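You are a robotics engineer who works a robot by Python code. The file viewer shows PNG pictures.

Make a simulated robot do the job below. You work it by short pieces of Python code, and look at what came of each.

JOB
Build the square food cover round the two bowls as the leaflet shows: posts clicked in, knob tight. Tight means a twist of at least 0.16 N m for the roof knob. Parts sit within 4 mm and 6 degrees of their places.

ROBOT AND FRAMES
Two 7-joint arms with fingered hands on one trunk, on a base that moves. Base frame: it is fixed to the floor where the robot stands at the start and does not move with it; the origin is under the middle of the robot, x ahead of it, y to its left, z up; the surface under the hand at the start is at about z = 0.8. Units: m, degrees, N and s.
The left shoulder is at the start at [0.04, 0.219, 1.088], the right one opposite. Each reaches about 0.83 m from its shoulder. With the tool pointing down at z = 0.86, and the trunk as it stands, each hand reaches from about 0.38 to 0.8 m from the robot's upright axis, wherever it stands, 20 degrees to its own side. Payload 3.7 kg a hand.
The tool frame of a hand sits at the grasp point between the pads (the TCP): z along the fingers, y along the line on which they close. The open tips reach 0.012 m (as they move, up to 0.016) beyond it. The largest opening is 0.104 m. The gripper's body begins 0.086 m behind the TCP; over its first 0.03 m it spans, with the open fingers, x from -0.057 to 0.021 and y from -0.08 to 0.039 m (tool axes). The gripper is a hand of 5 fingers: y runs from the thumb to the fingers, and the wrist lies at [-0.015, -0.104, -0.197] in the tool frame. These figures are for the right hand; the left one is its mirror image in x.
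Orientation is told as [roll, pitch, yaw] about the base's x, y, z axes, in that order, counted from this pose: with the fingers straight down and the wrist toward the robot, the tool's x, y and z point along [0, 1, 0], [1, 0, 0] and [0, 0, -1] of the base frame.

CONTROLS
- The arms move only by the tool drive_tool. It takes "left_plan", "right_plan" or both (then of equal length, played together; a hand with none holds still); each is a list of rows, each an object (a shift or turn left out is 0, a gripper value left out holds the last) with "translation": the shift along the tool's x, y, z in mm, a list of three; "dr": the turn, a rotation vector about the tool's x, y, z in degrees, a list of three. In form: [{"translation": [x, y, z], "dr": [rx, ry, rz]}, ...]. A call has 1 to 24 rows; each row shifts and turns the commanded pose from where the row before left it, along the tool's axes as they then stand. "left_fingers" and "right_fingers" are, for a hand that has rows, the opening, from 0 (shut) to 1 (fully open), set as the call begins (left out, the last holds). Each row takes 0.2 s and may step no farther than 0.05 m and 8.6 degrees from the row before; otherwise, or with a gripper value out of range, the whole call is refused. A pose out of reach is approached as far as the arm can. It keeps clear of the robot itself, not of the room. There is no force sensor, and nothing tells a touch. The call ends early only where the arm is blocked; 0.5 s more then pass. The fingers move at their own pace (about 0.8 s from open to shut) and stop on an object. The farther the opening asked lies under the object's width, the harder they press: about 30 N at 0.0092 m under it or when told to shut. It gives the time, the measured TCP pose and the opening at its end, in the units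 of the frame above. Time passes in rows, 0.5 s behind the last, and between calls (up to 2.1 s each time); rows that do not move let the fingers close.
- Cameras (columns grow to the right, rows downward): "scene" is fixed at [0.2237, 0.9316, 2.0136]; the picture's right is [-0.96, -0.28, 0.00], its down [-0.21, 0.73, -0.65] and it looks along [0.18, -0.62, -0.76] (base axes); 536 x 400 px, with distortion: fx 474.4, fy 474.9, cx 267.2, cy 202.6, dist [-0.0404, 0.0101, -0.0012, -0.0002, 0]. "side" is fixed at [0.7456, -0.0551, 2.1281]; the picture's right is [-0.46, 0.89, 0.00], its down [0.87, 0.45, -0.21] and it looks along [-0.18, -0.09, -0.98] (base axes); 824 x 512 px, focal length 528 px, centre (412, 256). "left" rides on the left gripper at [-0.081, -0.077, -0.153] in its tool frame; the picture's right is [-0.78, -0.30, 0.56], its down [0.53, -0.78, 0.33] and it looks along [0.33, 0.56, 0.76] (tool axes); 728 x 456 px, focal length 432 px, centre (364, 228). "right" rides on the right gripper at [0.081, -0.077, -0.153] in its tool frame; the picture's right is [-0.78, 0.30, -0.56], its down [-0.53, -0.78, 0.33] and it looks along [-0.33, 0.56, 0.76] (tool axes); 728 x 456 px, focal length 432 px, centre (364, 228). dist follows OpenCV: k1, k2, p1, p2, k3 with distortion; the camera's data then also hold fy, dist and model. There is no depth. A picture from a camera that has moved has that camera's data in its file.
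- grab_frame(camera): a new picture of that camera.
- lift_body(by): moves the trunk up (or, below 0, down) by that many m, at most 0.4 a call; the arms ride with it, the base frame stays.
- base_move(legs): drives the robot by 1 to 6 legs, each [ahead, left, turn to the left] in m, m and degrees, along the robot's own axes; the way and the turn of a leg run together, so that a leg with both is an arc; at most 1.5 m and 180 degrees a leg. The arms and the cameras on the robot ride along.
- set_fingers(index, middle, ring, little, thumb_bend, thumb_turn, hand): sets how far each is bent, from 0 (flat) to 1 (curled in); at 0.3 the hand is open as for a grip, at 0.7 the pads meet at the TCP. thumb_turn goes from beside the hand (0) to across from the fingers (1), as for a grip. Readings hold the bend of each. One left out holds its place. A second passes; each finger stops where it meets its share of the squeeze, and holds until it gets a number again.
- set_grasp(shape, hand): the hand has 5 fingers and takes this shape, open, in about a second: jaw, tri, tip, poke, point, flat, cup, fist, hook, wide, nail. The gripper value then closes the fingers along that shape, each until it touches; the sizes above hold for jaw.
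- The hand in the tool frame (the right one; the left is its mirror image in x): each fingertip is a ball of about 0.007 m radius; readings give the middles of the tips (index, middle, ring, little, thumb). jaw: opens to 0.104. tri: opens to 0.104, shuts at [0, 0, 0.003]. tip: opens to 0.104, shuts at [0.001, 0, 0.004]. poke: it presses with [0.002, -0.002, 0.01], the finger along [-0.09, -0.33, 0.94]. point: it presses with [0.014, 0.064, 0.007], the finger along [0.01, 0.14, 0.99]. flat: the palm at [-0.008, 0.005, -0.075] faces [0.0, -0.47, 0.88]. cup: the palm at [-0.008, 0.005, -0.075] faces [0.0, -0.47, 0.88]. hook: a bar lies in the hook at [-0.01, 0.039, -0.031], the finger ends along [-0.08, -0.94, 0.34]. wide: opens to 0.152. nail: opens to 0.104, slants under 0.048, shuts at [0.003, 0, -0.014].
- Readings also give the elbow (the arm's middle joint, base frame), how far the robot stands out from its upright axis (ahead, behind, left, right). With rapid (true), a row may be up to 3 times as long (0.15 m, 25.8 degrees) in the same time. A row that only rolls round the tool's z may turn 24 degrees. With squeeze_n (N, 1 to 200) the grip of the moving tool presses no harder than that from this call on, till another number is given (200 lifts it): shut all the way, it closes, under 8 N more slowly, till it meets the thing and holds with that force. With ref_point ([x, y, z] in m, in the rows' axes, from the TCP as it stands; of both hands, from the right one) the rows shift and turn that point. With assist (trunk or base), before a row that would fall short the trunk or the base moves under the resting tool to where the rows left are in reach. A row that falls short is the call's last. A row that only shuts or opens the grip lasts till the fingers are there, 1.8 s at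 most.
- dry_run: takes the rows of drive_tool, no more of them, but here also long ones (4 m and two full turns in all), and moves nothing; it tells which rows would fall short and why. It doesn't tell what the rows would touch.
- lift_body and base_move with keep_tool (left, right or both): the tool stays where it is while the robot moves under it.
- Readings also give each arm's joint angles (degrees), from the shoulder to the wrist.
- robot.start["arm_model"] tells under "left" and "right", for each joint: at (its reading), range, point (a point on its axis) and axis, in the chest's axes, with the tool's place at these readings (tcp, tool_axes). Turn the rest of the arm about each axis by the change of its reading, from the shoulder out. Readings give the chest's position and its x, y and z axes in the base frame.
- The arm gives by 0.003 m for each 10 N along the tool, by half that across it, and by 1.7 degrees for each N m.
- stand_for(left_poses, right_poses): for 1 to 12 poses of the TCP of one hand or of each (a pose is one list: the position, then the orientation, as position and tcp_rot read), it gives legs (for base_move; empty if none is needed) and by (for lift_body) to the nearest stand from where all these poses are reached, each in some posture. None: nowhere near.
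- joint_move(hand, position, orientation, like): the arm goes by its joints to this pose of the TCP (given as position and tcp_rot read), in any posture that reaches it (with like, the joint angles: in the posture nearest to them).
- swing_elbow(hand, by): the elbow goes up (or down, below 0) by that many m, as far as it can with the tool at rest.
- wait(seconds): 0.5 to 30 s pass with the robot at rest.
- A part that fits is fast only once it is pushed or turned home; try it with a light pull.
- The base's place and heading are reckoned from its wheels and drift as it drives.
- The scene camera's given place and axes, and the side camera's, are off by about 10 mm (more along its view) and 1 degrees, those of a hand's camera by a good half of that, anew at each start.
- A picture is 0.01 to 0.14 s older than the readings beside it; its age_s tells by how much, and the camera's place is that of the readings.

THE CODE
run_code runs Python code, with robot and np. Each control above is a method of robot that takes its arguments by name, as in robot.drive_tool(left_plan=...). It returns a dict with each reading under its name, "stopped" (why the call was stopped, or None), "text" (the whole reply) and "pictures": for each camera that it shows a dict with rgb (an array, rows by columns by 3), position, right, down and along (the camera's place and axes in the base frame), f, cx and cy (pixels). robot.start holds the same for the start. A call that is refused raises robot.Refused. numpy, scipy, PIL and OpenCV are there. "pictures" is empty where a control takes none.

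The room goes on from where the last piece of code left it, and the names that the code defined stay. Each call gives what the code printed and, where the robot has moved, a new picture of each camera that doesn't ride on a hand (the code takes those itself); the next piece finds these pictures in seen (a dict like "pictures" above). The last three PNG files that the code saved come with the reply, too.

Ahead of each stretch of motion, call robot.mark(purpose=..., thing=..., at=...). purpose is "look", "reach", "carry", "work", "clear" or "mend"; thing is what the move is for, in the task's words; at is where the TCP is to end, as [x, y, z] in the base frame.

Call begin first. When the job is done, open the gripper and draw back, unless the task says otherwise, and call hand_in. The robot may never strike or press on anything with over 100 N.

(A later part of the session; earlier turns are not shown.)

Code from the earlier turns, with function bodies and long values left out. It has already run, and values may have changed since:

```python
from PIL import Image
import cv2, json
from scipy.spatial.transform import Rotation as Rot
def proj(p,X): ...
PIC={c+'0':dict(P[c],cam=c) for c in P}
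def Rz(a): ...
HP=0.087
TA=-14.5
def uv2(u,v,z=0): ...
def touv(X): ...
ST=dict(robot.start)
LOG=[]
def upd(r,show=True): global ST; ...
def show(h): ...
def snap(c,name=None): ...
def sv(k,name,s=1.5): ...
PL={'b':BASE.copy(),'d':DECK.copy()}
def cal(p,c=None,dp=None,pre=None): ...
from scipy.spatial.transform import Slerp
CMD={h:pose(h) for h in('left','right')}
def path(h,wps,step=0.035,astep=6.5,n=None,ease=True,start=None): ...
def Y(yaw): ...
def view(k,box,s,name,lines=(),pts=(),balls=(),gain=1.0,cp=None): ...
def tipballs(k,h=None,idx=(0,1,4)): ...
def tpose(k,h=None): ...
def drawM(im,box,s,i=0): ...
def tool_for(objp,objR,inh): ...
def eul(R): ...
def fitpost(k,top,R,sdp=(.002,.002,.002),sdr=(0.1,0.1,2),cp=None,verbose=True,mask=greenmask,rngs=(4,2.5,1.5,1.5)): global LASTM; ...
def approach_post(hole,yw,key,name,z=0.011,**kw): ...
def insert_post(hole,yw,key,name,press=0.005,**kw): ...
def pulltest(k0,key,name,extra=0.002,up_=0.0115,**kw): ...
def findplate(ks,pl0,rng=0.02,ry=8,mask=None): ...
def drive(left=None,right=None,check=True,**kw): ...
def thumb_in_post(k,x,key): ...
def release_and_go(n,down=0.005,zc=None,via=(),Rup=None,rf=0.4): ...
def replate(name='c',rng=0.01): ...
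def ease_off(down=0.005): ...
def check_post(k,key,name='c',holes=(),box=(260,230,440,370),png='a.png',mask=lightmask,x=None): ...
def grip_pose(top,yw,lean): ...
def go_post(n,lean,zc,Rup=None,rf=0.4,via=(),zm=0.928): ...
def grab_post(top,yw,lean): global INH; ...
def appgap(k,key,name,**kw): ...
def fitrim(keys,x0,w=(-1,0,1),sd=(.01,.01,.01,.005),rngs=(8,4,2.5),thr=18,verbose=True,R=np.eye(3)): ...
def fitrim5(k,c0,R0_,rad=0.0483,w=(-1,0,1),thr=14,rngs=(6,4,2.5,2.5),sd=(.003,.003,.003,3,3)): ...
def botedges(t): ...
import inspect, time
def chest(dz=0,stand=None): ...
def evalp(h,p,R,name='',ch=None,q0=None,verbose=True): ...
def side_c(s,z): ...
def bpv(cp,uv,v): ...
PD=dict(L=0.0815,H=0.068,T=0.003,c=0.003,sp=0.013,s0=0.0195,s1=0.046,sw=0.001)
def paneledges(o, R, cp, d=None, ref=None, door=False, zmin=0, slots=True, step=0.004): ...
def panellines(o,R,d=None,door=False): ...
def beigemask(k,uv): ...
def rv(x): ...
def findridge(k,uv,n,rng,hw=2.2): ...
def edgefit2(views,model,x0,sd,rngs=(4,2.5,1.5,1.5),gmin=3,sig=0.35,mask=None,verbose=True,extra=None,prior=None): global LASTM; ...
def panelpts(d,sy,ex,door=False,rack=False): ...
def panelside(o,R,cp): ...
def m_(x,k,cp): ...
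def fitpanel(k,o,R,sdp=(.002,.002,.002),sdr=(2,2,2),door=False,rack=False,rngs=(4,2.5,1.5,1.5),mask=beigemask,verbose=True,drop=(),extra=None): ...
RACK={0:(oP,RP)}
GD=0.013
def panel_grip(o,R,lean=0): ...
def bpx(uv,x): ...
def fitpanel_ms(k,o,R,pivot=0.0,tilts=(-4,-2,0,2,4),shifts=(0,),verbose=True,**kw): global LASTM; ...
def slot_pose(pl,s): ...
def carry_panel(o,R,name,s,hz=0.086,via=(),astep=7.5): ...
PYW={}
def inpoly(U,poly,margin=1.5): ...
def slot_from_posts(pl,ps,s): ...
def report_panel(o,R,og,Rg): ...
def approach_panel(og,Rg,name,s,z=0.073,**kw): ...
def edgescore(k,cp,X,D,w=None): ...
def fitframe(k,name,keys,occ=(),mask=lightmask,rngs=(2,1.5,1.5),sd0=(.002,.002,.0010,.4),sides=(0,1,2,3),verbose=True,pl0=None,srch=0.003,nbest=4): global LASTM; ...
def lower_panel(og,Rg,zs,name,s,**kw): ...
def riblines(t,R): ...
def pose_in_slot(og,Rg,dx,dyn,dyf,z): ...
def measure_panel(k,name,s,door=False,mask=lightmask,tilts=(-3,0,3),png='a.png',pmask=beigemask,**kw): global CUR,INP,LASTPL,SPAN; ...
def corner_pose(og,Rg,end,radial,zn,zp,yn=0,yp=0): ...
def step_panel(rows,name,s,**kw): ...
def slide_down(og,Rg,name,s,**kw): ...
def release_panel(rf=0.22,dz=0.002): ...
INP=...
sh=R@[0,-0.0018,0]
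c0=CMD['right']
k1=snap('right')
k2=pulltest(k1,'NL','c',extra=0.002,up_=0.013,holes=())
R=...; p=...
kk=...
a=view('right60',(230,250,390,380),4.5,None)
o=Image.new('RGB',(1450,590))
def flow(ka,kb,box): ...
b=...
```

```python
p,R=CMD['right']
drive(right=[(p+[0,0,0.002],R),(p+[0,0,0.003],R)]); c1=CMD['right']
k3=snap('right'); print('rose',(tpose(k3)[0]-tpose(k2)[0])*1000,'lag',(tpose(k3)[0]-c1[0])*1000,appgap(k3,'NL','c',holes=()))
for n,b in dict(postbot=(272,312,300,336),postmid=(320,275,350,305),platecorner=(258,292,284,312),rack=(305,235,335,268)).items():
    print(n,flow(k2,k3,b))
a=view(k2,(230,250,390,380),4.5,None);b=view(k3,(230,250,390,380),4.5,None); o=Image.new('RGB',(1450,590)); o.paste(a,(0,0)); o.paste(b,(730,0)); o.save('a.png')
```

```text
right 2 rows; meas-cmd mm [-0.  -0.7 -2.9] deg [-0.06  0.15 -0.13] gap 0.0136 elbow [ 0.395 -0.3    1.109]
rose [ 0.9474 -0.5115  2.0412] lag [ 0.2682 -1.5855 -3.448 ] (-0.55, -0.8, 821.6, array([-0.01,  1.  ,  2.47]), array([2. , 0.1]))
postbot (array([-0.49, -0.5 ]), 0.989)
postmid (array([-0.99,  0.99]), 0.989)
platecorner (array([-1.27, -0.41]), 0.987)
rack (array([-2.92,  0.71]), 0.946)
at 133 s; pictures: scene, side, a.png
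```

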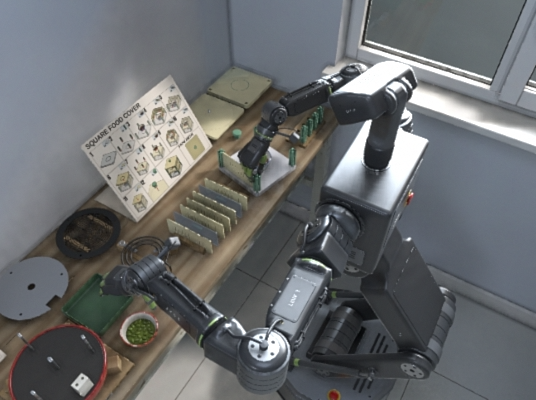

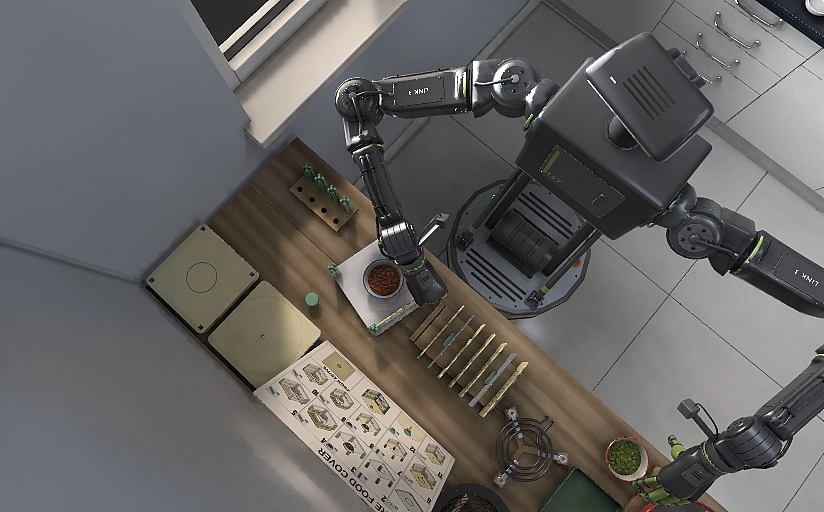

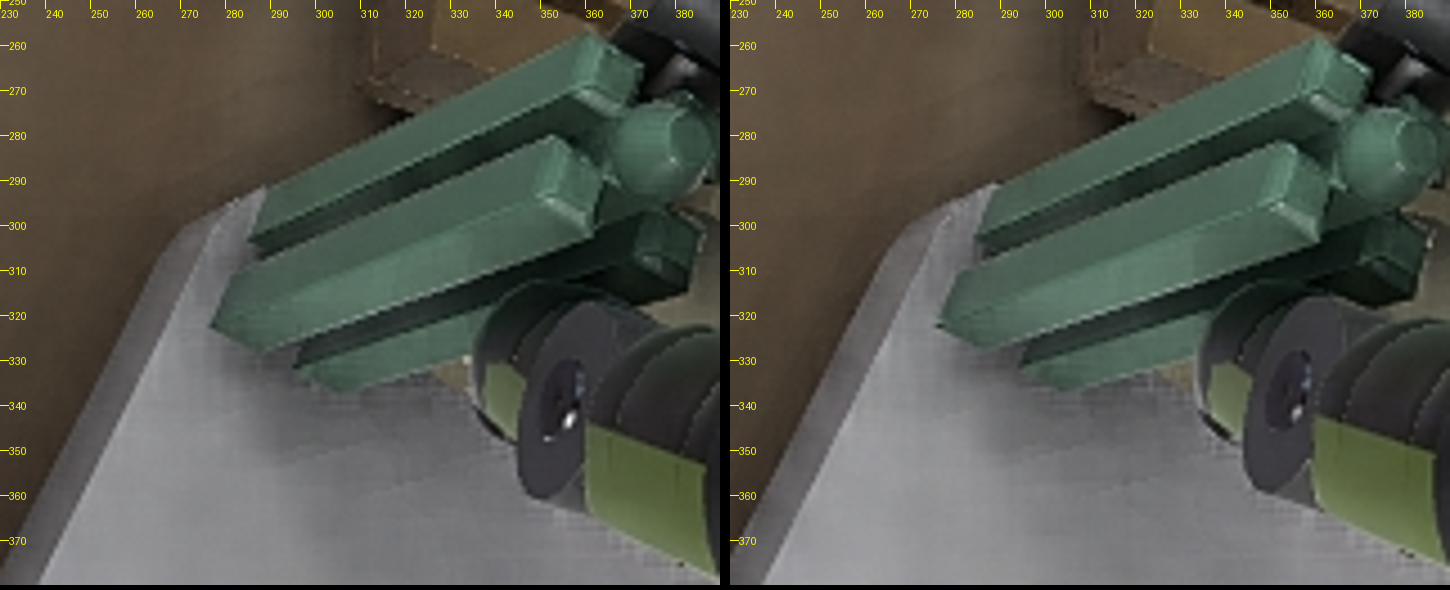

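```python
p,R=CMD['right']; pn=p-[0,0,0.006]+R@[0,0.0005,0]
drive(right=[(pn+[0,0,z],R) for z in (0.001,-0.004,-0.007)])
k4=snap('right'); print(appgap(k4,'NL','c',holes=())); pl,ps=fitframe(k4,'c',('NL',),srch=0.003)
robot.mark(purpose='clear',thing='post',at=list(pn+[0,0,0.045]))
drive(right=[(pn+[0,0,z],R) for z in (-0.003,-0.002)],rf=0.35)
k5=snap('right'); pl,ps=fitframe(k5,'c',('NL',),srch=0.003); print(ST['right_fingertips'][0],ST['right_fingertips'][4])
a=view(k4,(230,250,410,380),4,None);b=view(k5,(230,250,410,380),4,None); o=Image.new('RGB',(1450,520)); o.paste(a,(0,0)); o.paste(b,(730,0)); o.save('a.png')
```

```text
right 3 rows; meas-cmd mm [-0.3 -1.   4.7] deg [ 0.08 -0.03 -0.03] gap 0.0138 elbow [ 0.397 -0.3    1.104]
(1.97, 0.52, 818.8, array([-0.35,  0.24,  2.53]), array([-0.9, -1.6]))
  frame d [-0.4 -0.8 -1. ] -0.34 tilt [-0.06 -0.01] posts [-0.3  0.3  2.9] scores [127, 95, 114, 58]
right 2 rows; meas-cmd mm [-0.8  0.4 -1.1] deg [ 0.08  0.19 -0.03] gap 0.0356 elbow [ 0.397 -0.3    1.104]
  frame d [ 0.7 -0.3 -1.4] -0.28 tilt [-0.08  0.  ] posts [-0.5  0.4  3.4] scores [131, 128, 128, 55]
[0.0006, 0.0237, 0.004] [0.0015, -0.0261, 0.0032]
at 134 s; pictures: scene, side, a.png
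```

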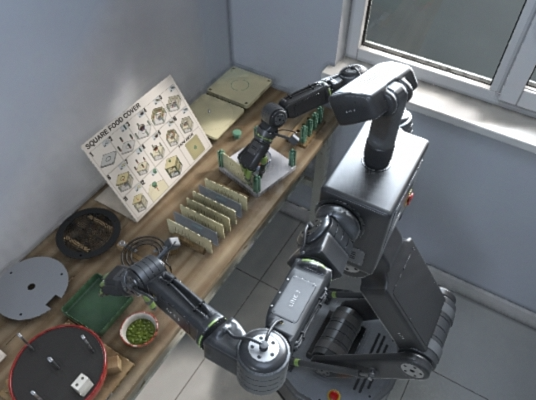

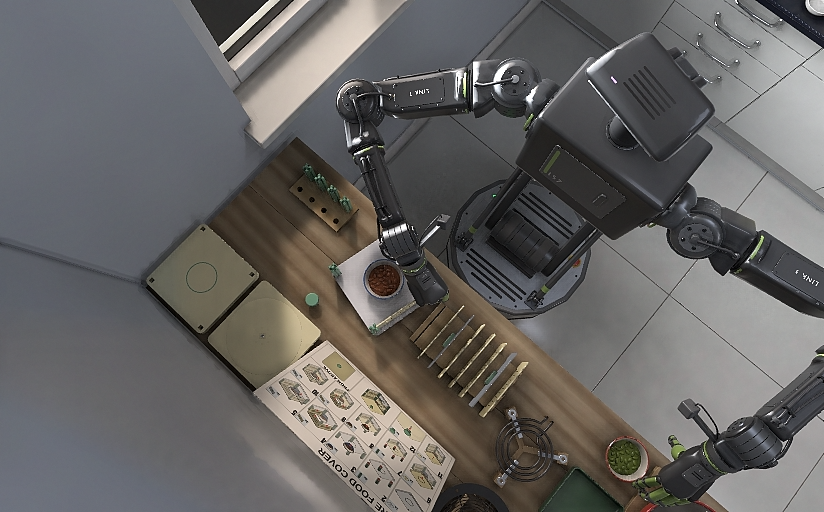

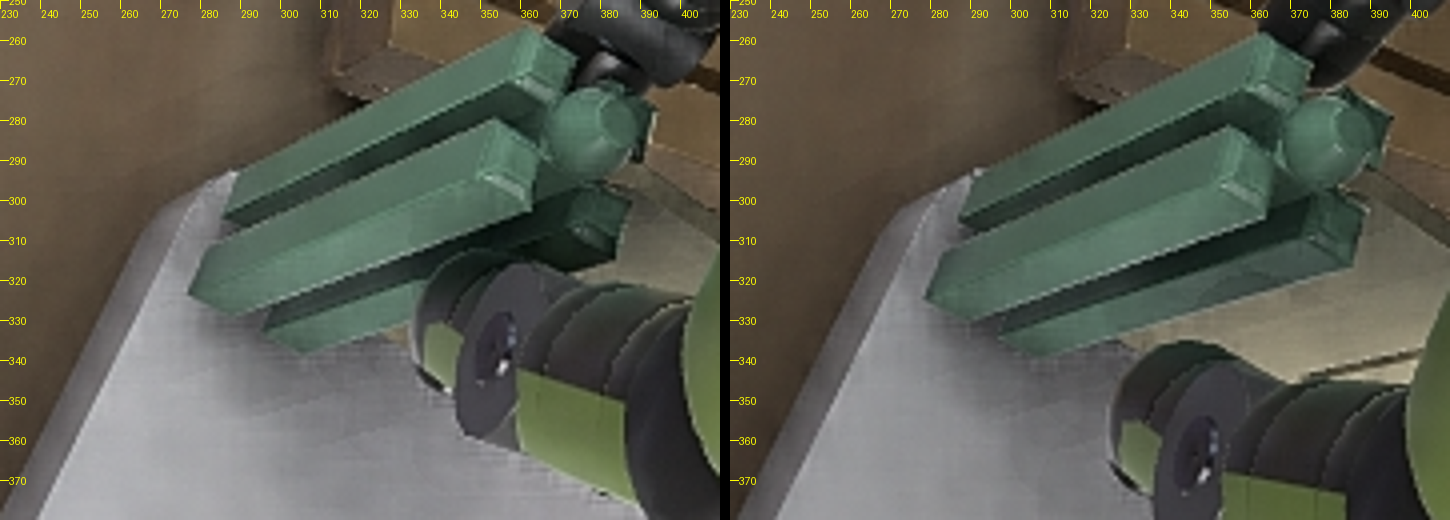

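```python
PYW[('c','NL')]=3.0
PL['c']=np.array([0.5893,-0.2038,0.820,-28.75])
def rack_nom(i): return uv2(0.6272+0.0003*i,0.1045+0.0329*i,0.8080),Rz(TA-0.55)
def go_panel(i,zc,via=(),rf=0.13,thing='panel',astep=7.5,hz=0.042):
    o,R=RACK.get(i) or rack_nom(i); tg,Rg=panel_grip(o,R); robot.mark(purpose='reach',thing=thing,at=list(tg))
    p,Rc=CMD['right']; hv=tg+[0,0,hz]-R[:,1]*0.002
    pl=path('right',[(np.r_[p[:2],zc-0.012],Rc)],n=1 if zc-0.012-p[2]<0.03 else 2,ease=False)
    d=np.linalg.norm(hv[:2]-p[:2]); a=min(0.3,0.02/d)
    Rm=Slerp([0,1],Rot.from_matrix([Rc,Rg]))([a*0.7,0.8]).as_matrix()
    w=[(np.r_[(1-a)*p[:2]+a*hv[:2],zc],Rm[0])]+list(via)+([(np.r_[0.2*p[:2]+0.8*hv[:2],max(0.5*(zc+hv[2]),zc-0.03)],Rm[1])] if d>0.12 and not via else [])+[(hv,Rg)]
    pl+=path('right',w,start=pl[-1],step=0.036,astep=astep)
    drive(right=pl,rf=rf)
def look_rack(i,door=False,pmask=beigemask,png='a.png'):
    k=snap('right'); o,R=RACK.get(i) or rack_nom(i)
    o,R=fitpanel_ms(k,o,R,tilts=(-2,0,2),shifts=(-0.002,0,0.002),sdp=(.003,.002,.0008),sdr=(1.5,.3,1),rack=True,rngs=(4,2.5,1.5,1.5),door=door,mask=pmask)
    p,Rt=tpose(k); print('  panel',touv(o),eul(Rz(-TA)@R),'grip pt in tool',(Rt.T@(o+R@[0,0,PD['H']-GD]-p)*1000).round(1))
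    box=(100,130,520,430); im=view(k,box,3.2,None,lines=panellines(o,R)[:2],balls=tipballs(k)); drawM(im,box,3.2).save(png); CMD['right']=(p,Rt); return o,R
RACK={}
go_panel(1,0.922,rf=0.5)
upd(robot.set_grasp(shape='tri',hand='right'))
o,Rr=look_rack(1); show('right')
```

```text
right 6 rows; meas-cmd mm [-1.6  0.1 -0.5] deg [ 0.2   0.36 -0.05] gap 0.0518 elbow [ 0.468 -0.208  1.107]
  panel scores [104, 76, 64, 104, 104, 76, 76, 103, 103] d [ 1.2  0.1 -0.8] [ 0.2  -0.05  0.22]
  panel [0.6287 0.1375 0.8072] [ 0.2  -0.05 -0.33] grip pt in tool [-1.8  1.1 45.3]
right t 136.9 pos [ 0.6397 -0.026   0.9084] uv [0.6258 0.135  0.9084] rpy [0.3, -0.1, 74.9] gap 0.1014 
   q [78.0, 30.4, -83.0, 88.5, 101.2, -59.5, -37.2] elbow uv [ 0.4695 -0.2106  1.1057] chest z 1.1634
   bend [0.31, 0.32, 0.95, 0.96, 0.3, 0.97] tips [[9.2, 56.4, 2.6], [-9.8, 55.5, 2.9], [-25.2, -7.5, -55.2], [-36.5, -8.2, -61.8], [-0.7, -59.6, 1.6]]
at 137 s; pictures: scene, side, a.png
```

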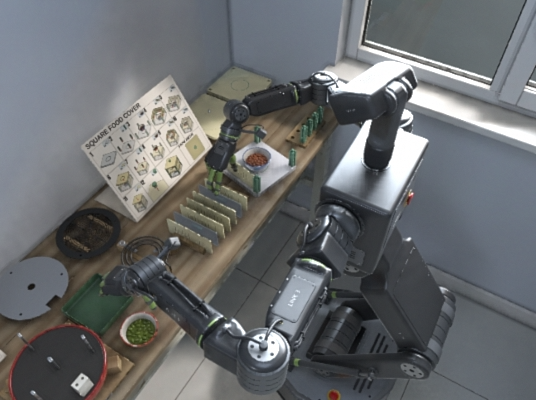

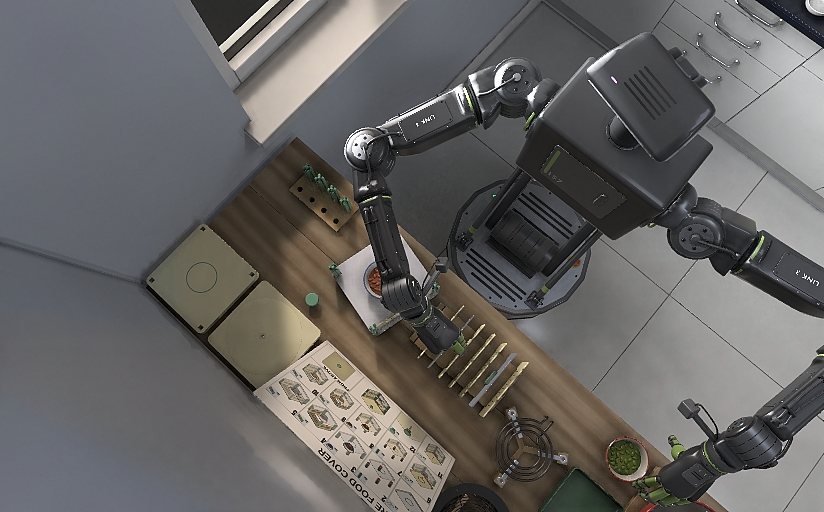

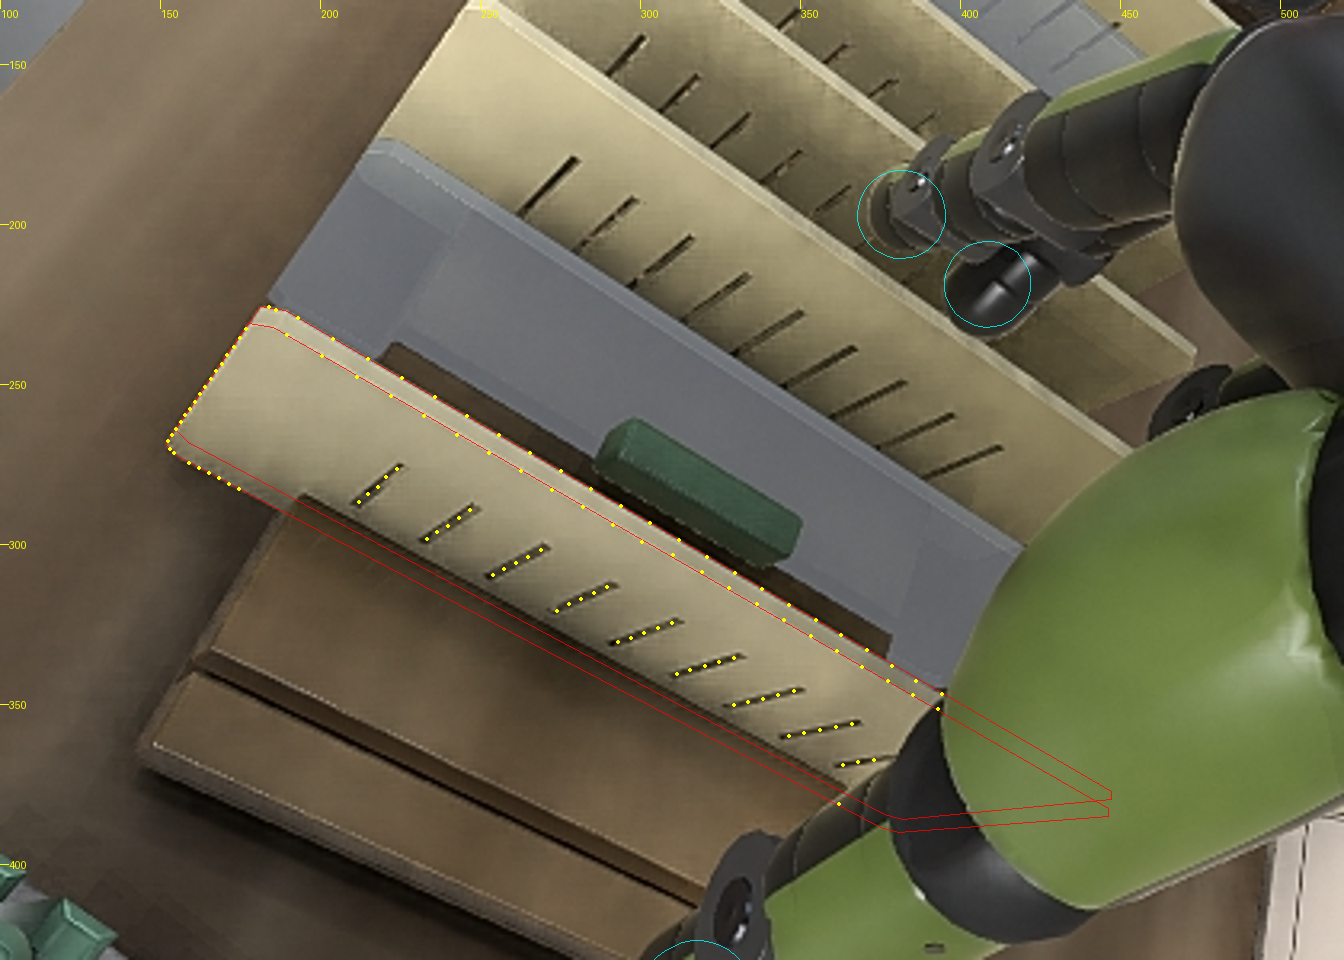

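```python
def grab_panel(o,R,door=False,pmask=beigemask,zs=(0.030,0.018,0.007,0.0),bias=0.003,sq_=14,gd=None):
    global INP
    tg,Rg=panel_grip(o,R); b=-R[:,1]*bias
    drive(right=[(tg+b+[0,0,z-0.001*(z==0)],Rg) for z in zs],rf=0.13)
    k=snap('right'); o,R=fitpanel_ms(k,o,R,tilts=(-3,-1.5,0,1.5,3),shifts=(-0.001,0.001),sdp=(.002,.0015,.001),sdr=(1.5,.5,1),rack=True,rngs=(3,2,1.5),door=door,mask=pmask)
    p,Rt=tpose(k); g=Rt.T@(o+R@[0,0,PD['H']-GD]-p); print('  grip pt in tool',(g*1000).round(1),'bend',ST['right_bend'])
    CMD['right']=(p,Rt)
    if abs(g[2]-0.003)>0.004 or abs(g[1])>0.007: 
        view(k,(100,130,520,430),3.2,'a.png',lines=panellines(o,R)[:2],balls=tipballs(k)); raise RuntimeError('check grip')
    sh=Rt@np.array([g[0]*0.5,g[1],(g[2]-0.003)*0.5])
    drive(right=[(p+sh*a,Rt) for a in (0.4,0.9,1)],rf=0.0,squeeze_n=sq_)
    k=snap('right'); o,R=fitpanel_ms(k,o,R,tilts=(-3,-1.5,0,1.5,3),shifts=(-0.001,0.001),sdp=(.002,.0015,.001),sdr=(1.5,.5,1),rack=True,rngs=(3,2,1.5),door=door,mask=pmask)
    p,Rt=tpose(k); INP=(Rt.T@(o-p),Rt.T@R); print('  held: grip pt in tool',(Rt.T@(o+R@[0,0,PD['H']-GD]-p)*1000).round(1),eul(Rz(-TA)@R),'gap',ST['right_finger_gap'])
    box=(100,130,520,430); im=view(k,box,3.2,None,lines=panellines(o,R)[:2],balls=tipballs(k)); drawM(im,box,3.2).save('b.png'); CMD['right']=(p,Rt)
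    return o,R
kD=list(PIC)[-1]
o,Rr=grab_panel(o,Rr,zs=(0.039,0.035,0.028,0.018,0.007,0.0))
```

```text
right 6 rows; meas-cmd mm [ 1.  -0.7  0.3] deg [ 0.25  0.14 -0.47] gap 0.0183 elbow [ 0.463 -0.206  1.09 ]
  panel scores [57, 33, 57, 57, 57, 57, 72, 57, 50, 78] d [ 0.   0.7 -1.1] [ 2.39  0.03 -0.2 ]
  grip pt in tool [0.1 1.4 2.5] bend [0.67, 0.68, 0.96, 0.97, 0.61, 1.0]
right 3 rows; meas-cmd mm [-0.2  0.3  1.8] deg [ 0.15 -0.07 -0.1 ] gap 0.0052 elbow [ 0.463 -0.203  1.089]
  panel scores [54, 51, 83, 57, 83, 83, 30, 84, 12, 61] d [-2.  -0.5  1.4] [ 0.1  -0.16 -0.14]
  held: grip pt in tool [ 0.1 -0.6  3.5] [ 2.7  -0.17 -0.67] gap 0.0052
at 140 s; pictures: scene, side, b.png
```

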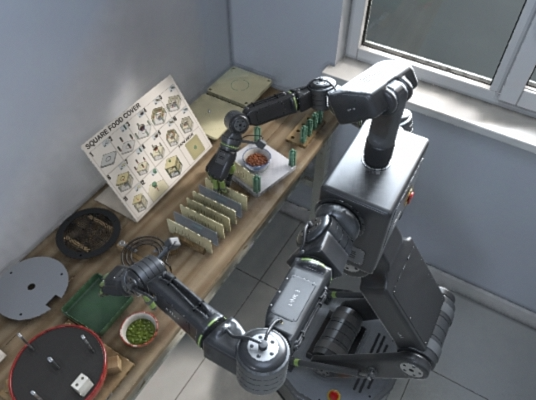

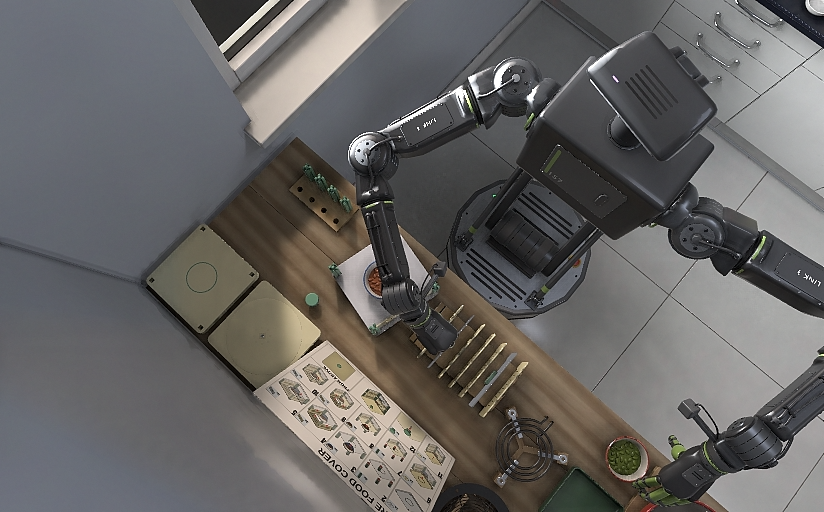

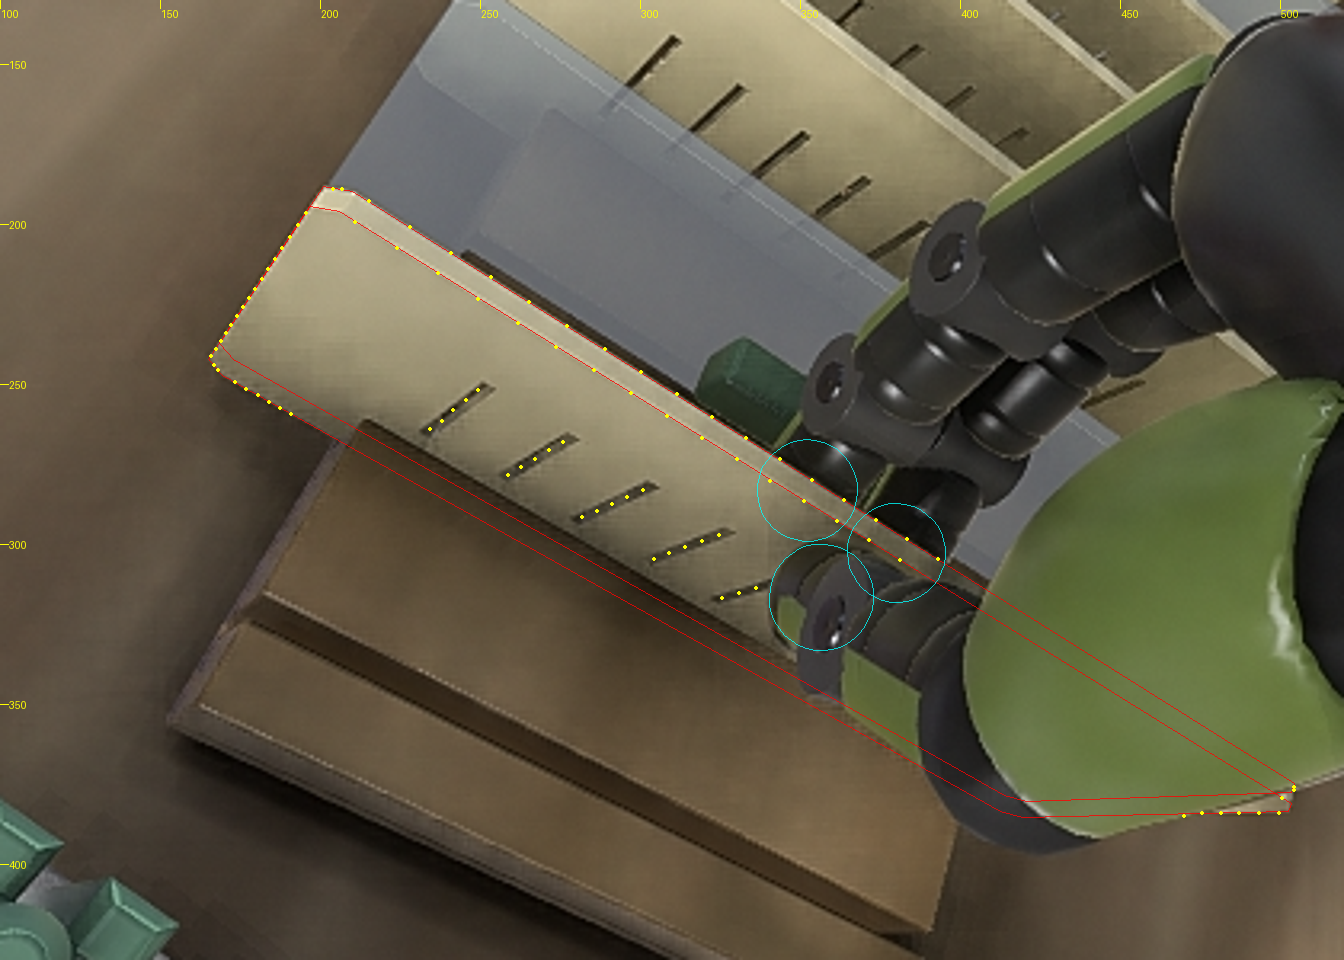

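```python
show('right')
for L_ in LOG[-6:]:
    t=np.array(L_['right_fingertips'])*1000; print(L_['clock'],L_['right_finger_gap'],L_['right_bend'],t[0].round(1),t[1].round(1),t[4].round(1))
kk=list(PIC)[-2]; view(kk,(280,160,520,420),4.5,'a.png',gain=1.4,balls=tipballs(kk))
```

```text
right t 139.7 pos [ 0.6425 -0.0258  0.8667] uv [0.6285 0.1359 0.8667] rpy [0.2, -0.4, 74.8] gap 0.0052 
   q [73.9, 29.7, -85.0, 85.8, 99.9, -55.7, -41.0] elbow uv [ 0.4627 -0.2034  1.0887] chest z 1.1658
   bend [0.7, 0.71, 1.0, 1.0, 0.66, 1.0] tips [[7.8, 5.6, 3.1], [-8.9, 4.9, 3.4], [-24.9, -6.7, -63.9], [-36.7, -6.0, -70.2], [1.3, -8.0, 1.2]]
136.9 0.1014 [0.31, 0.32, 0.95, 0.96, 0.3, 0.97] [ 9.2 56.4  2.6] [-9.8 55.5  2.9] [ -0.7 -59.6   1.6]
Traceback (most recent call last):
  File "code126", line 3, in <module>
    t=np.array(L_['right_fingertips'])*1000; print(L_['clock'],L_['right_finger_gap'],L_['right_bend'],t[0].round(1),t[1].round(1),t[4].round(1))
               ~~^^^^^^^^^^^^^^^^^^^^
KeyError: 'right_fingertips'
at 140 s; pictures: none, as the robot has not moved
```

```python
for L_ in LOG[-8:]:
    if 'right_fingertips' in L_:
        t=np.array(L_['right_fingertips'])*1000; print(L_['clock'],L_['right_finger_gap'],L_['right_bend'],t[0].round(1),t[1].round(1),t[4].round(1))
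kk=list(PIC)[-2]; view(kk,(280,160,520,420),4.5,'a.png',gain=1.4,balls=tipballs(kk))
```

```text
136.0 0.0518 [0.5, 0.93, 0.95, 0.96, 0.5, 1.0] [ 0.3 33.5  4.5] [ -8.8  -3.9 -47.4] [ -0.6 -33.7   2.6]
136.9 0.1014 [0.31, 0.32, 0.95, 0.96, 0.3, 0.97] [ 9.2 56.4  2.6] [-9.8 55.5  2.9] [ -0.7 -59.6   1.6]
138.6 0.0183 [0.67, 0.68, 0.96, 0.97, 0.61, 1.0] [ 8.9 10.8  3.8] [-8.5 10.8  3.1] [ -0.2 -15.6   2.3]
139.7 0.0052 [0.7, 0.71, 1.0, 1.0, 0.66, 1.0] [7.8 5.6 3.1] [-8.9  4.9  3.4] [ 1.3 -8.   1.2]
at 140 s; pictures: a.png
```

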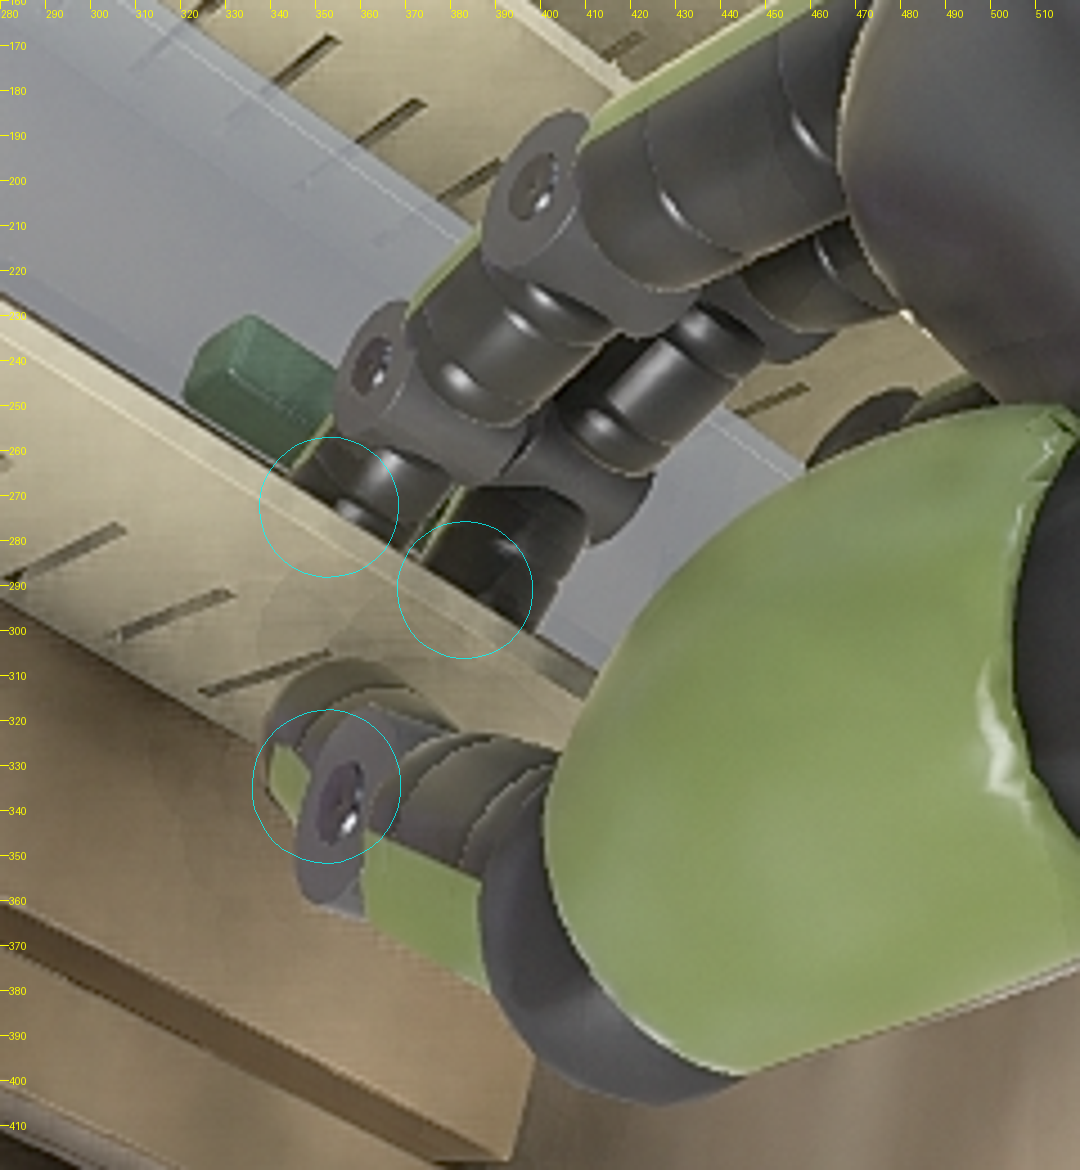

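```python
SPAN=HP+0.0003
def carry_panel(o,R,name,s,hz=0.089,via=(),astep=7.5,end=-1,clear=0.094):
    global SPAN
    SPAN=HP+0.0003
    og,Rg=slot_pose(PL[name],s); robot.mark(purpose='carry',thing='door' if s=='F' else 'panel',at=list(tool_for(og,Rg,INP)[0]))
    zc=og[2]+clear; Ru=Rz(eul(R)[2])
    pl=[tool_for(o+[0,0,0.012],R,INP),tool_for(o+[0,0,0.04],R,INP)]
    w=[tool_for(np.r_[o[:2],zc-0.014],Ru,INP)]; d=np.linalg.norm(og[:2]-o[:2]); a=min(0.2,0.018/d)
    Rm=Slerp([0,1],Rot.from_matrix([Ru,Rg]))([a*0.6,0.8]).as_matrix(); w+=[tool_for(np.r_[(1-a)*o[:2]+a*og[:2],zc+0.004],Rm[0],INP)]
    w+=[tool_for(np.array(v[0]),Rz(v[1]),INP) for v in via]
    if not via: w+=[tool_for(np.r_[0.2*o[:2]+0.8*og[:2],zc+0.005],Rm[1],INP)]
    w+=[corner_pose(og,Rg,end,0.005,hz+0.008*(end>0),hz+0.008*(end<0))]
    pl+=path('right',w,step=0.036,astep=astep,start=pl[-1])
    drive(right=pl); return snap('right')
k=carry_panel(o,Rr,'c','R'); show('right')
og,Rg=measure_panel(k,'c','R',tilts=(-9,-6,-3,0,3))
```

```text
right 13 rows; meas-cmd mm [ 1.3 -2.5 -1.8] deg [-0.4   0.25  0.27] gap 0.0031 elbow [ 0.322 -0.356  1.146]
right t 142.7 pos [ 0.5468 -0.2805  0.9708] uv [ 0.5996 -0.1347  0.9708] rpy [-2.5, 3.0, 61.4] gap 0.0031 
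   q [81.0, 69.6, -76.3, 99.4, 111.4, -70.6, -49.8] elbow uv [ 0.3216 -0.3558  1.146 ] chest z 1.1617
   bend [0.7, 0.71, 1.0, 1.0, 0.66, 1.0] tips [[6.9, 4.5, 4.5], [-9.7, 3.6, 4.0], [-25.2, -3.9, -66.1], [-36.7, -6.0, -70.2], [1.3, -8.0, 1.2]]
  panel scores [36, 45, 22, 29, 30] d [ 2.4 -7.7  1.7] [-9.44 -1.43  0.89]
  frame d [0.7 0.7 0. ] 0.13 tilt [-0.12 -0.01] posts [-0.3  0.1  0.3 -0.7 -0.  -2.1] scores [192, 116, 81, 53]
  corners (radial,lateral,z): neg [  9.8 -12.8  87.5] pos [ -0.3 -10.6  99.7] rot [-9.8  -4.24  0.77] span 173.7
at 143 s; pictures: scene, side, a.png
```

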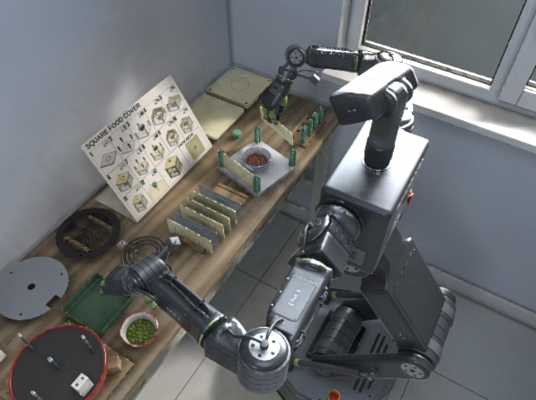

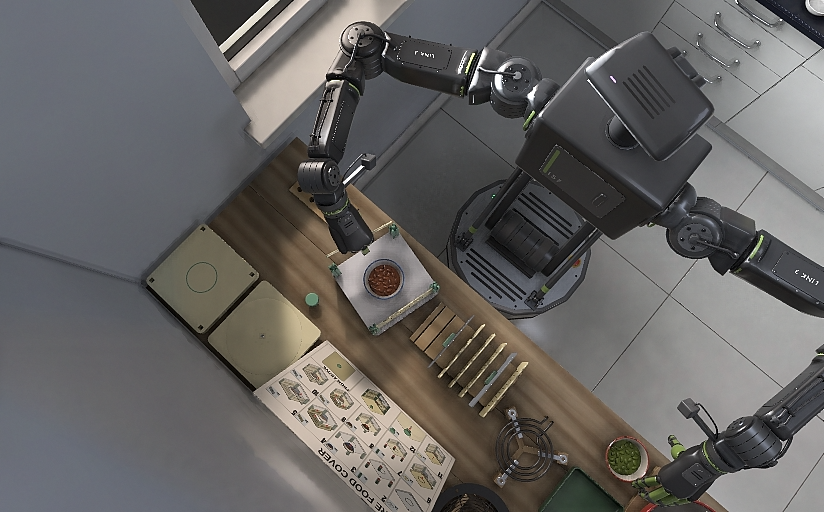

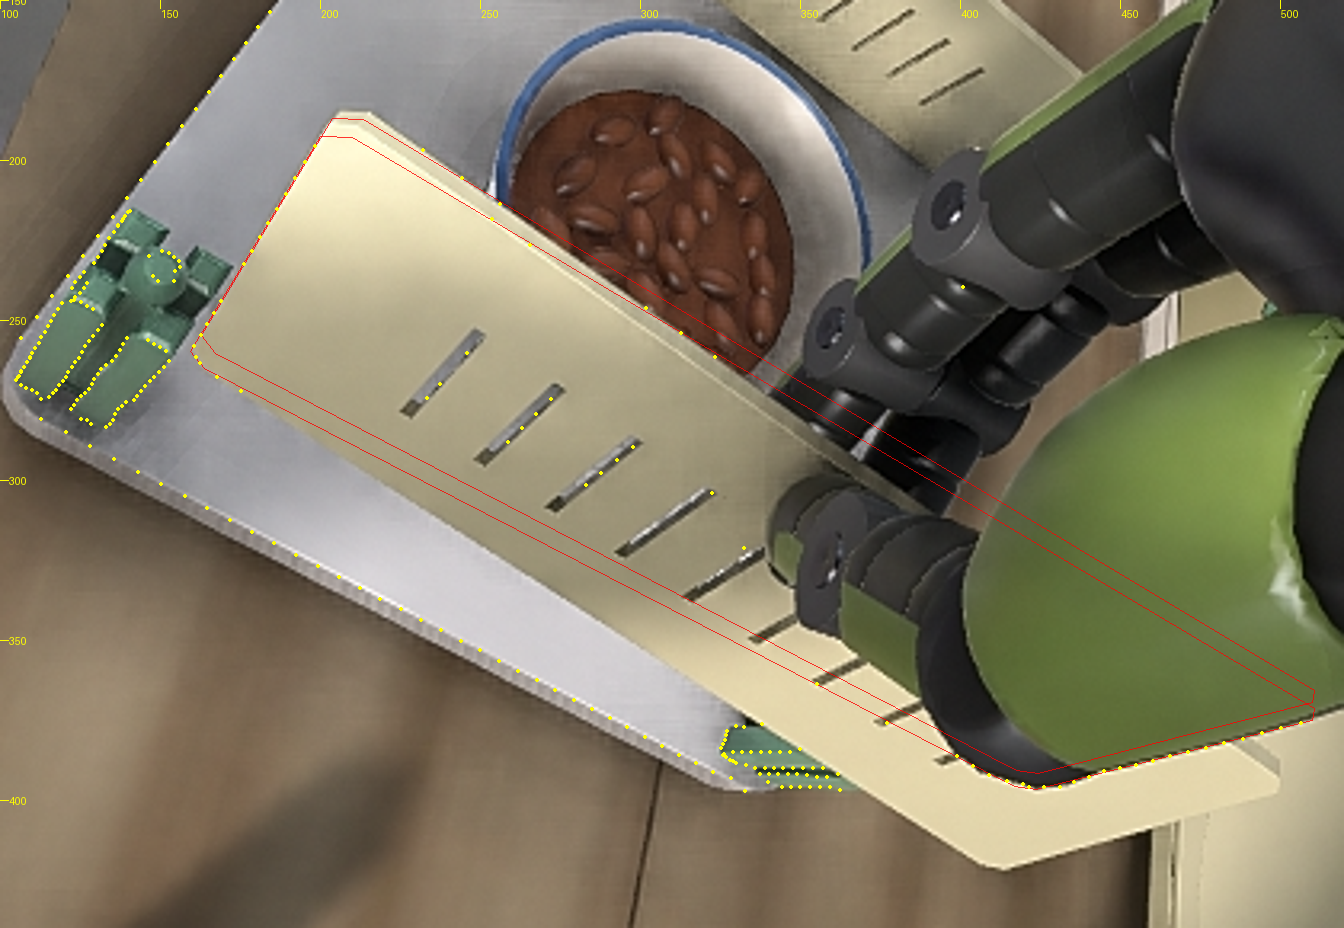

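```python
def panel_search(k,door=False,pmask=beigemask,tilts=np.arange(-24,10,1.5),yaws=np.arange(-8,8.1,1),pitches=(-2,0,2),ys=(-0.003,-0.001,0.001),nbest=6,g0=None):
    global LASTM
    p,Rt=tpose(k); cp=cal(PIC[k]); R0_=Rt@Y(90).T; g=np.array([0,0,0.003]) if g0 is None else g0; pv=np.array([0,0,PD['H']-GD]); C=[]
    A,D,tag=panelpts(PD,-1,0,door=door); kp=tag!='slot'; A,D=A[kp],D[kp]
    for t in tilts:
        for yw in yaws:
            for ph in pitches:
                R=R0_@Rz(yw)@rv([0,ph,0])@rv([t,0,0])
                for y in ys:
                    o=p+Rt@(g+[0,y,0])-R@pv; X=o+A@R.T
                    C.append((edgescore(k,cp,X,D@R.T,pmask(k,proj(cp,X))),o,R,(t,yw,ph,y)))
    C.sort(key=lambda c:-c[0]); out=[]
    for c in C[:nbest]:
        r=fitpanel(k,c[1],c[2],sdp=(.003,.003,.003),sdr=(3,3,3),door=door,mask=pmask,verbose=False,rngs=(5,3,2,1.5)); out.append(r+(LASTM,))
    b=max(out,key=lambda r:r[2]); LASTM=b[3]; o,R=b[:2]
    print('  search scores',[round(r[2]) for r in out],'in-hand rot',eul(R0_.T@R),'grip pt',(Rt.T@(o+R@pv-p)*1000).round(1))
    return (Rt.T@(o-p),Rt.T@R)
t0=time.time(); INP=panel_search(k); print(time.time()-t0)
og,Rg=measure_panel(k,'c','R',tilts=(0,))
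```

```text
search scores [89, 88, 88, 114, 32, 89] in-hand rot [-9.68 -2.85 -5.14] grip pt [-0.5 -2.5  8.1]
8.702084302902222
  panel scores [114] d [ 0.  0. -0.] [ 0.   -0.01 -0.  ]
  frame d [0.7 0.7 0. ] 0.13 tilt [-0.11 -0.01] posts [-0.3  0.1  0.3 -0.6  0.1 -2. ] scores [190, 80, 51]
  corners (radial,lateral,z): neg [ 10.4 -10.8  80.7] pos [  0.2 -25.3  96.9] rot [-12.3   -5.66  -5.1 ] span 173.8
at 143 s; pictures: a.png
```

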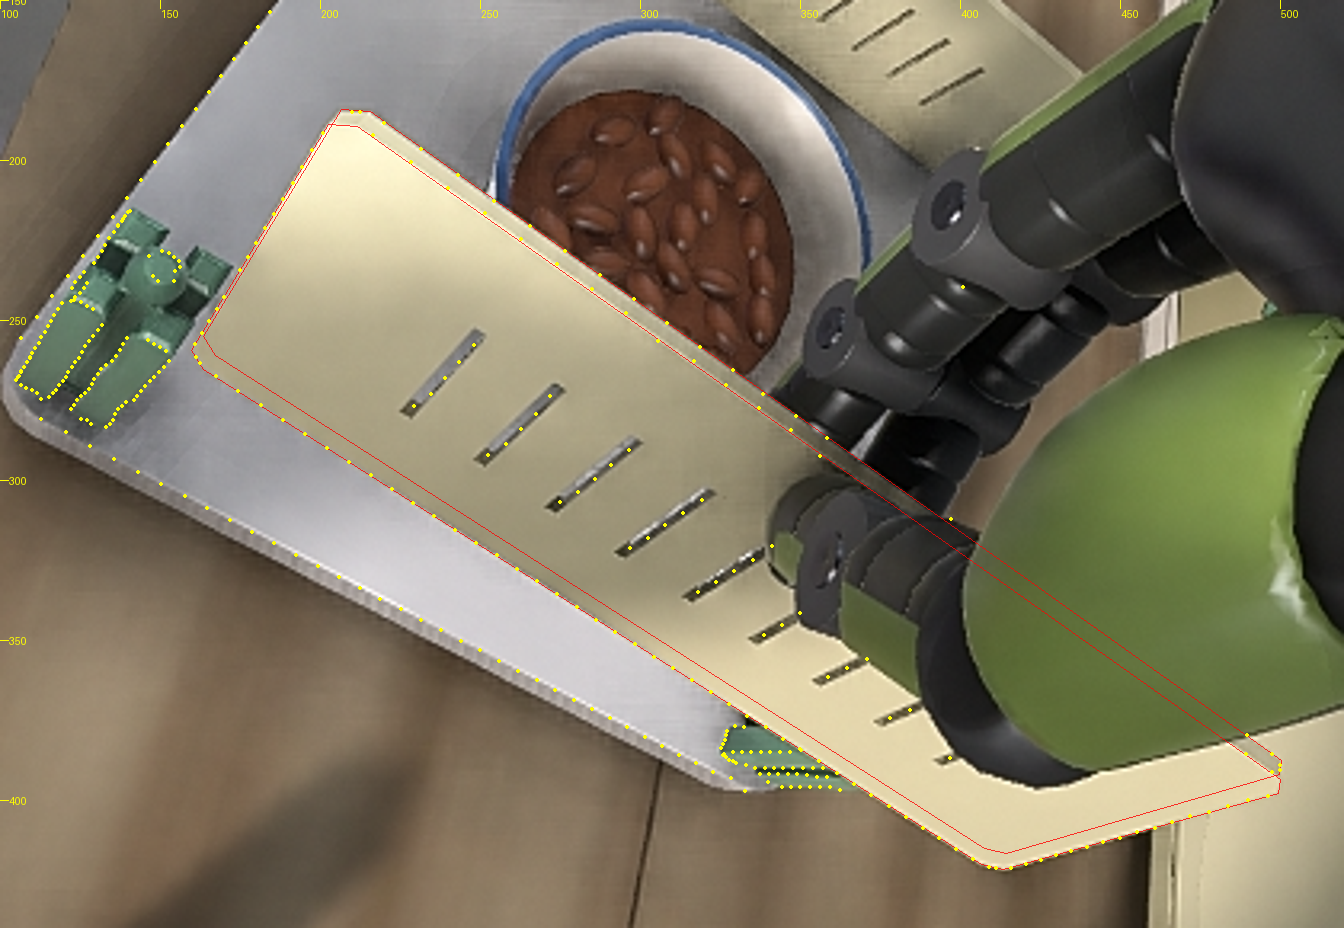

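```python
def fitpanel(k,o,R,sdp=(.002,.002,.002),sdr=(2,2,2),door=False,rack=False,rngs=(4,2.5,1.5,1.5),mask=beigemask,verbose=True,drop=(),extra=None):
    cp=cal(PIC[k]); A,D,tag=panelpts(PD,*panelside(o,R,cp),door=door,rack=rack); kp=~np.isin(tag,drop); A,D,tag=A[kp],D[kp],tag[kp]
    f=lambda x:(o+R@x[:3],R@rv(x[3:])); wt=np.where(tag=='slot',0.7 if rack else 0.35,np.where(tag=='top',0.6,1.0))
    def m(x,k,cp):
        o_,R_=f(x); return o_+A@R_.T,D@R_.T,tag=='slot'
    x,cv,sc=edgefit2([(k,cp)],m,np.zeros(6),list(sdp)+list(sdr),mask=lambda k,uv:mask(k,uv)*wt,rngs=rngs,verbose=verbose,extra=(lambda x:extra(*f(x))) if extra else None)
    if verbose: print('  panel d',(x[:3]*1000).round(1),x[3:].round(2),'sd',(cv[:3]*1000).round(2),cv[3:].round(2),'score',round(sc))
    return f(x)+(sc,)
og,Rg=measure_panel(k,'c','R',tilts=(0,))
p,R=CMD['right']; tgt=corner_pose(og,Rg,-1,0.0055,0.082,0.090)
mid=corner_pose(og,Rg,-1,0.007,0.086,0.096,-0.004,-0.010); mid=(mid[0],Slerp([0,1],Rot.from_matrix([R,tgt[1]]))(0.6).as_matrix())
mid=(0.4*p+0.6*tgt[0]+[0,0,0.003],mid[1])
og,Rg=step_panel(path('right',[mid,tgt],n=5),'c','R'); show('right'); print((INP[0]+INP[1]@[0,0,PD['H']-GD])*1000)
```

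```text
panel scores [98] d [ 0.   0.  -0.1] [ 0.03 -0.08 -0.05]
  frame d [0.7 0.7 0. ] 0.13 tilt [-0.11 -0.01] posts [-0.3  0.1  0.3 -0.6  0.1 -2. ] scores [190, 80, 51]
  corners (radial,lateral,z): neg [ 10.5 -10.7  80.5] pos [  0.2 -25.4  97. ] rot [-12.27  -5.75  -5.13] span 173.8
right 5 rows; meas-cmd mm [ 1.3 -0.3  0. ] deg [ 0.06 -0.07 -0.1 ] gap 0.0031 elbow [ 0.313 -0.362  1.139]
  lag [ 0.4  0.6 -0.3]
  panel scores [105, 105, 105] d [ 0.2 -0.2 -0.1] [-0.13 -0.25 -0.33]
  frame d [-1.9 -0.6  0.1] -0.03 tilt [0.04 0.15] posts [-0.4 -0.2  0.9 -0.1 -0.2 -2.3] scores [237, 123, 121, 119]
  corners (radial,lateral,z): neg [ 7.4  2.7 81.1] pos [ 2.1  1.9 90. ] rot [ 0.04 -3.1  -0.29] span 173.9
right t 144.1 pos [ 0.5483 -0.2769  0.9706] uv [ 0.6002 -0.1308  0.9706] rpy [-0.8, -9.7, 67.2] gap 0.0031 
   q [77.8, 70.6, -76.5, 92.9, 127.8, -69.2, -66.8] elbow uv [ 0.3126 -0.3619  1.1386] chest z 1.1594
   bend [0.7, 0.71, 1.0, 1.0, 0.66, 1.0] tips [[6.9, 4.5, 4.5], [-9.6, 4.3, 3.1], [-25.2, -3.9, -66.1], [-36.7, -6.0, -70.2], [1.3, -8.0, 1.2]]
[-0.3929 -2.575   8.2173]
at 144 s; pictures: scene, side, a.png
```

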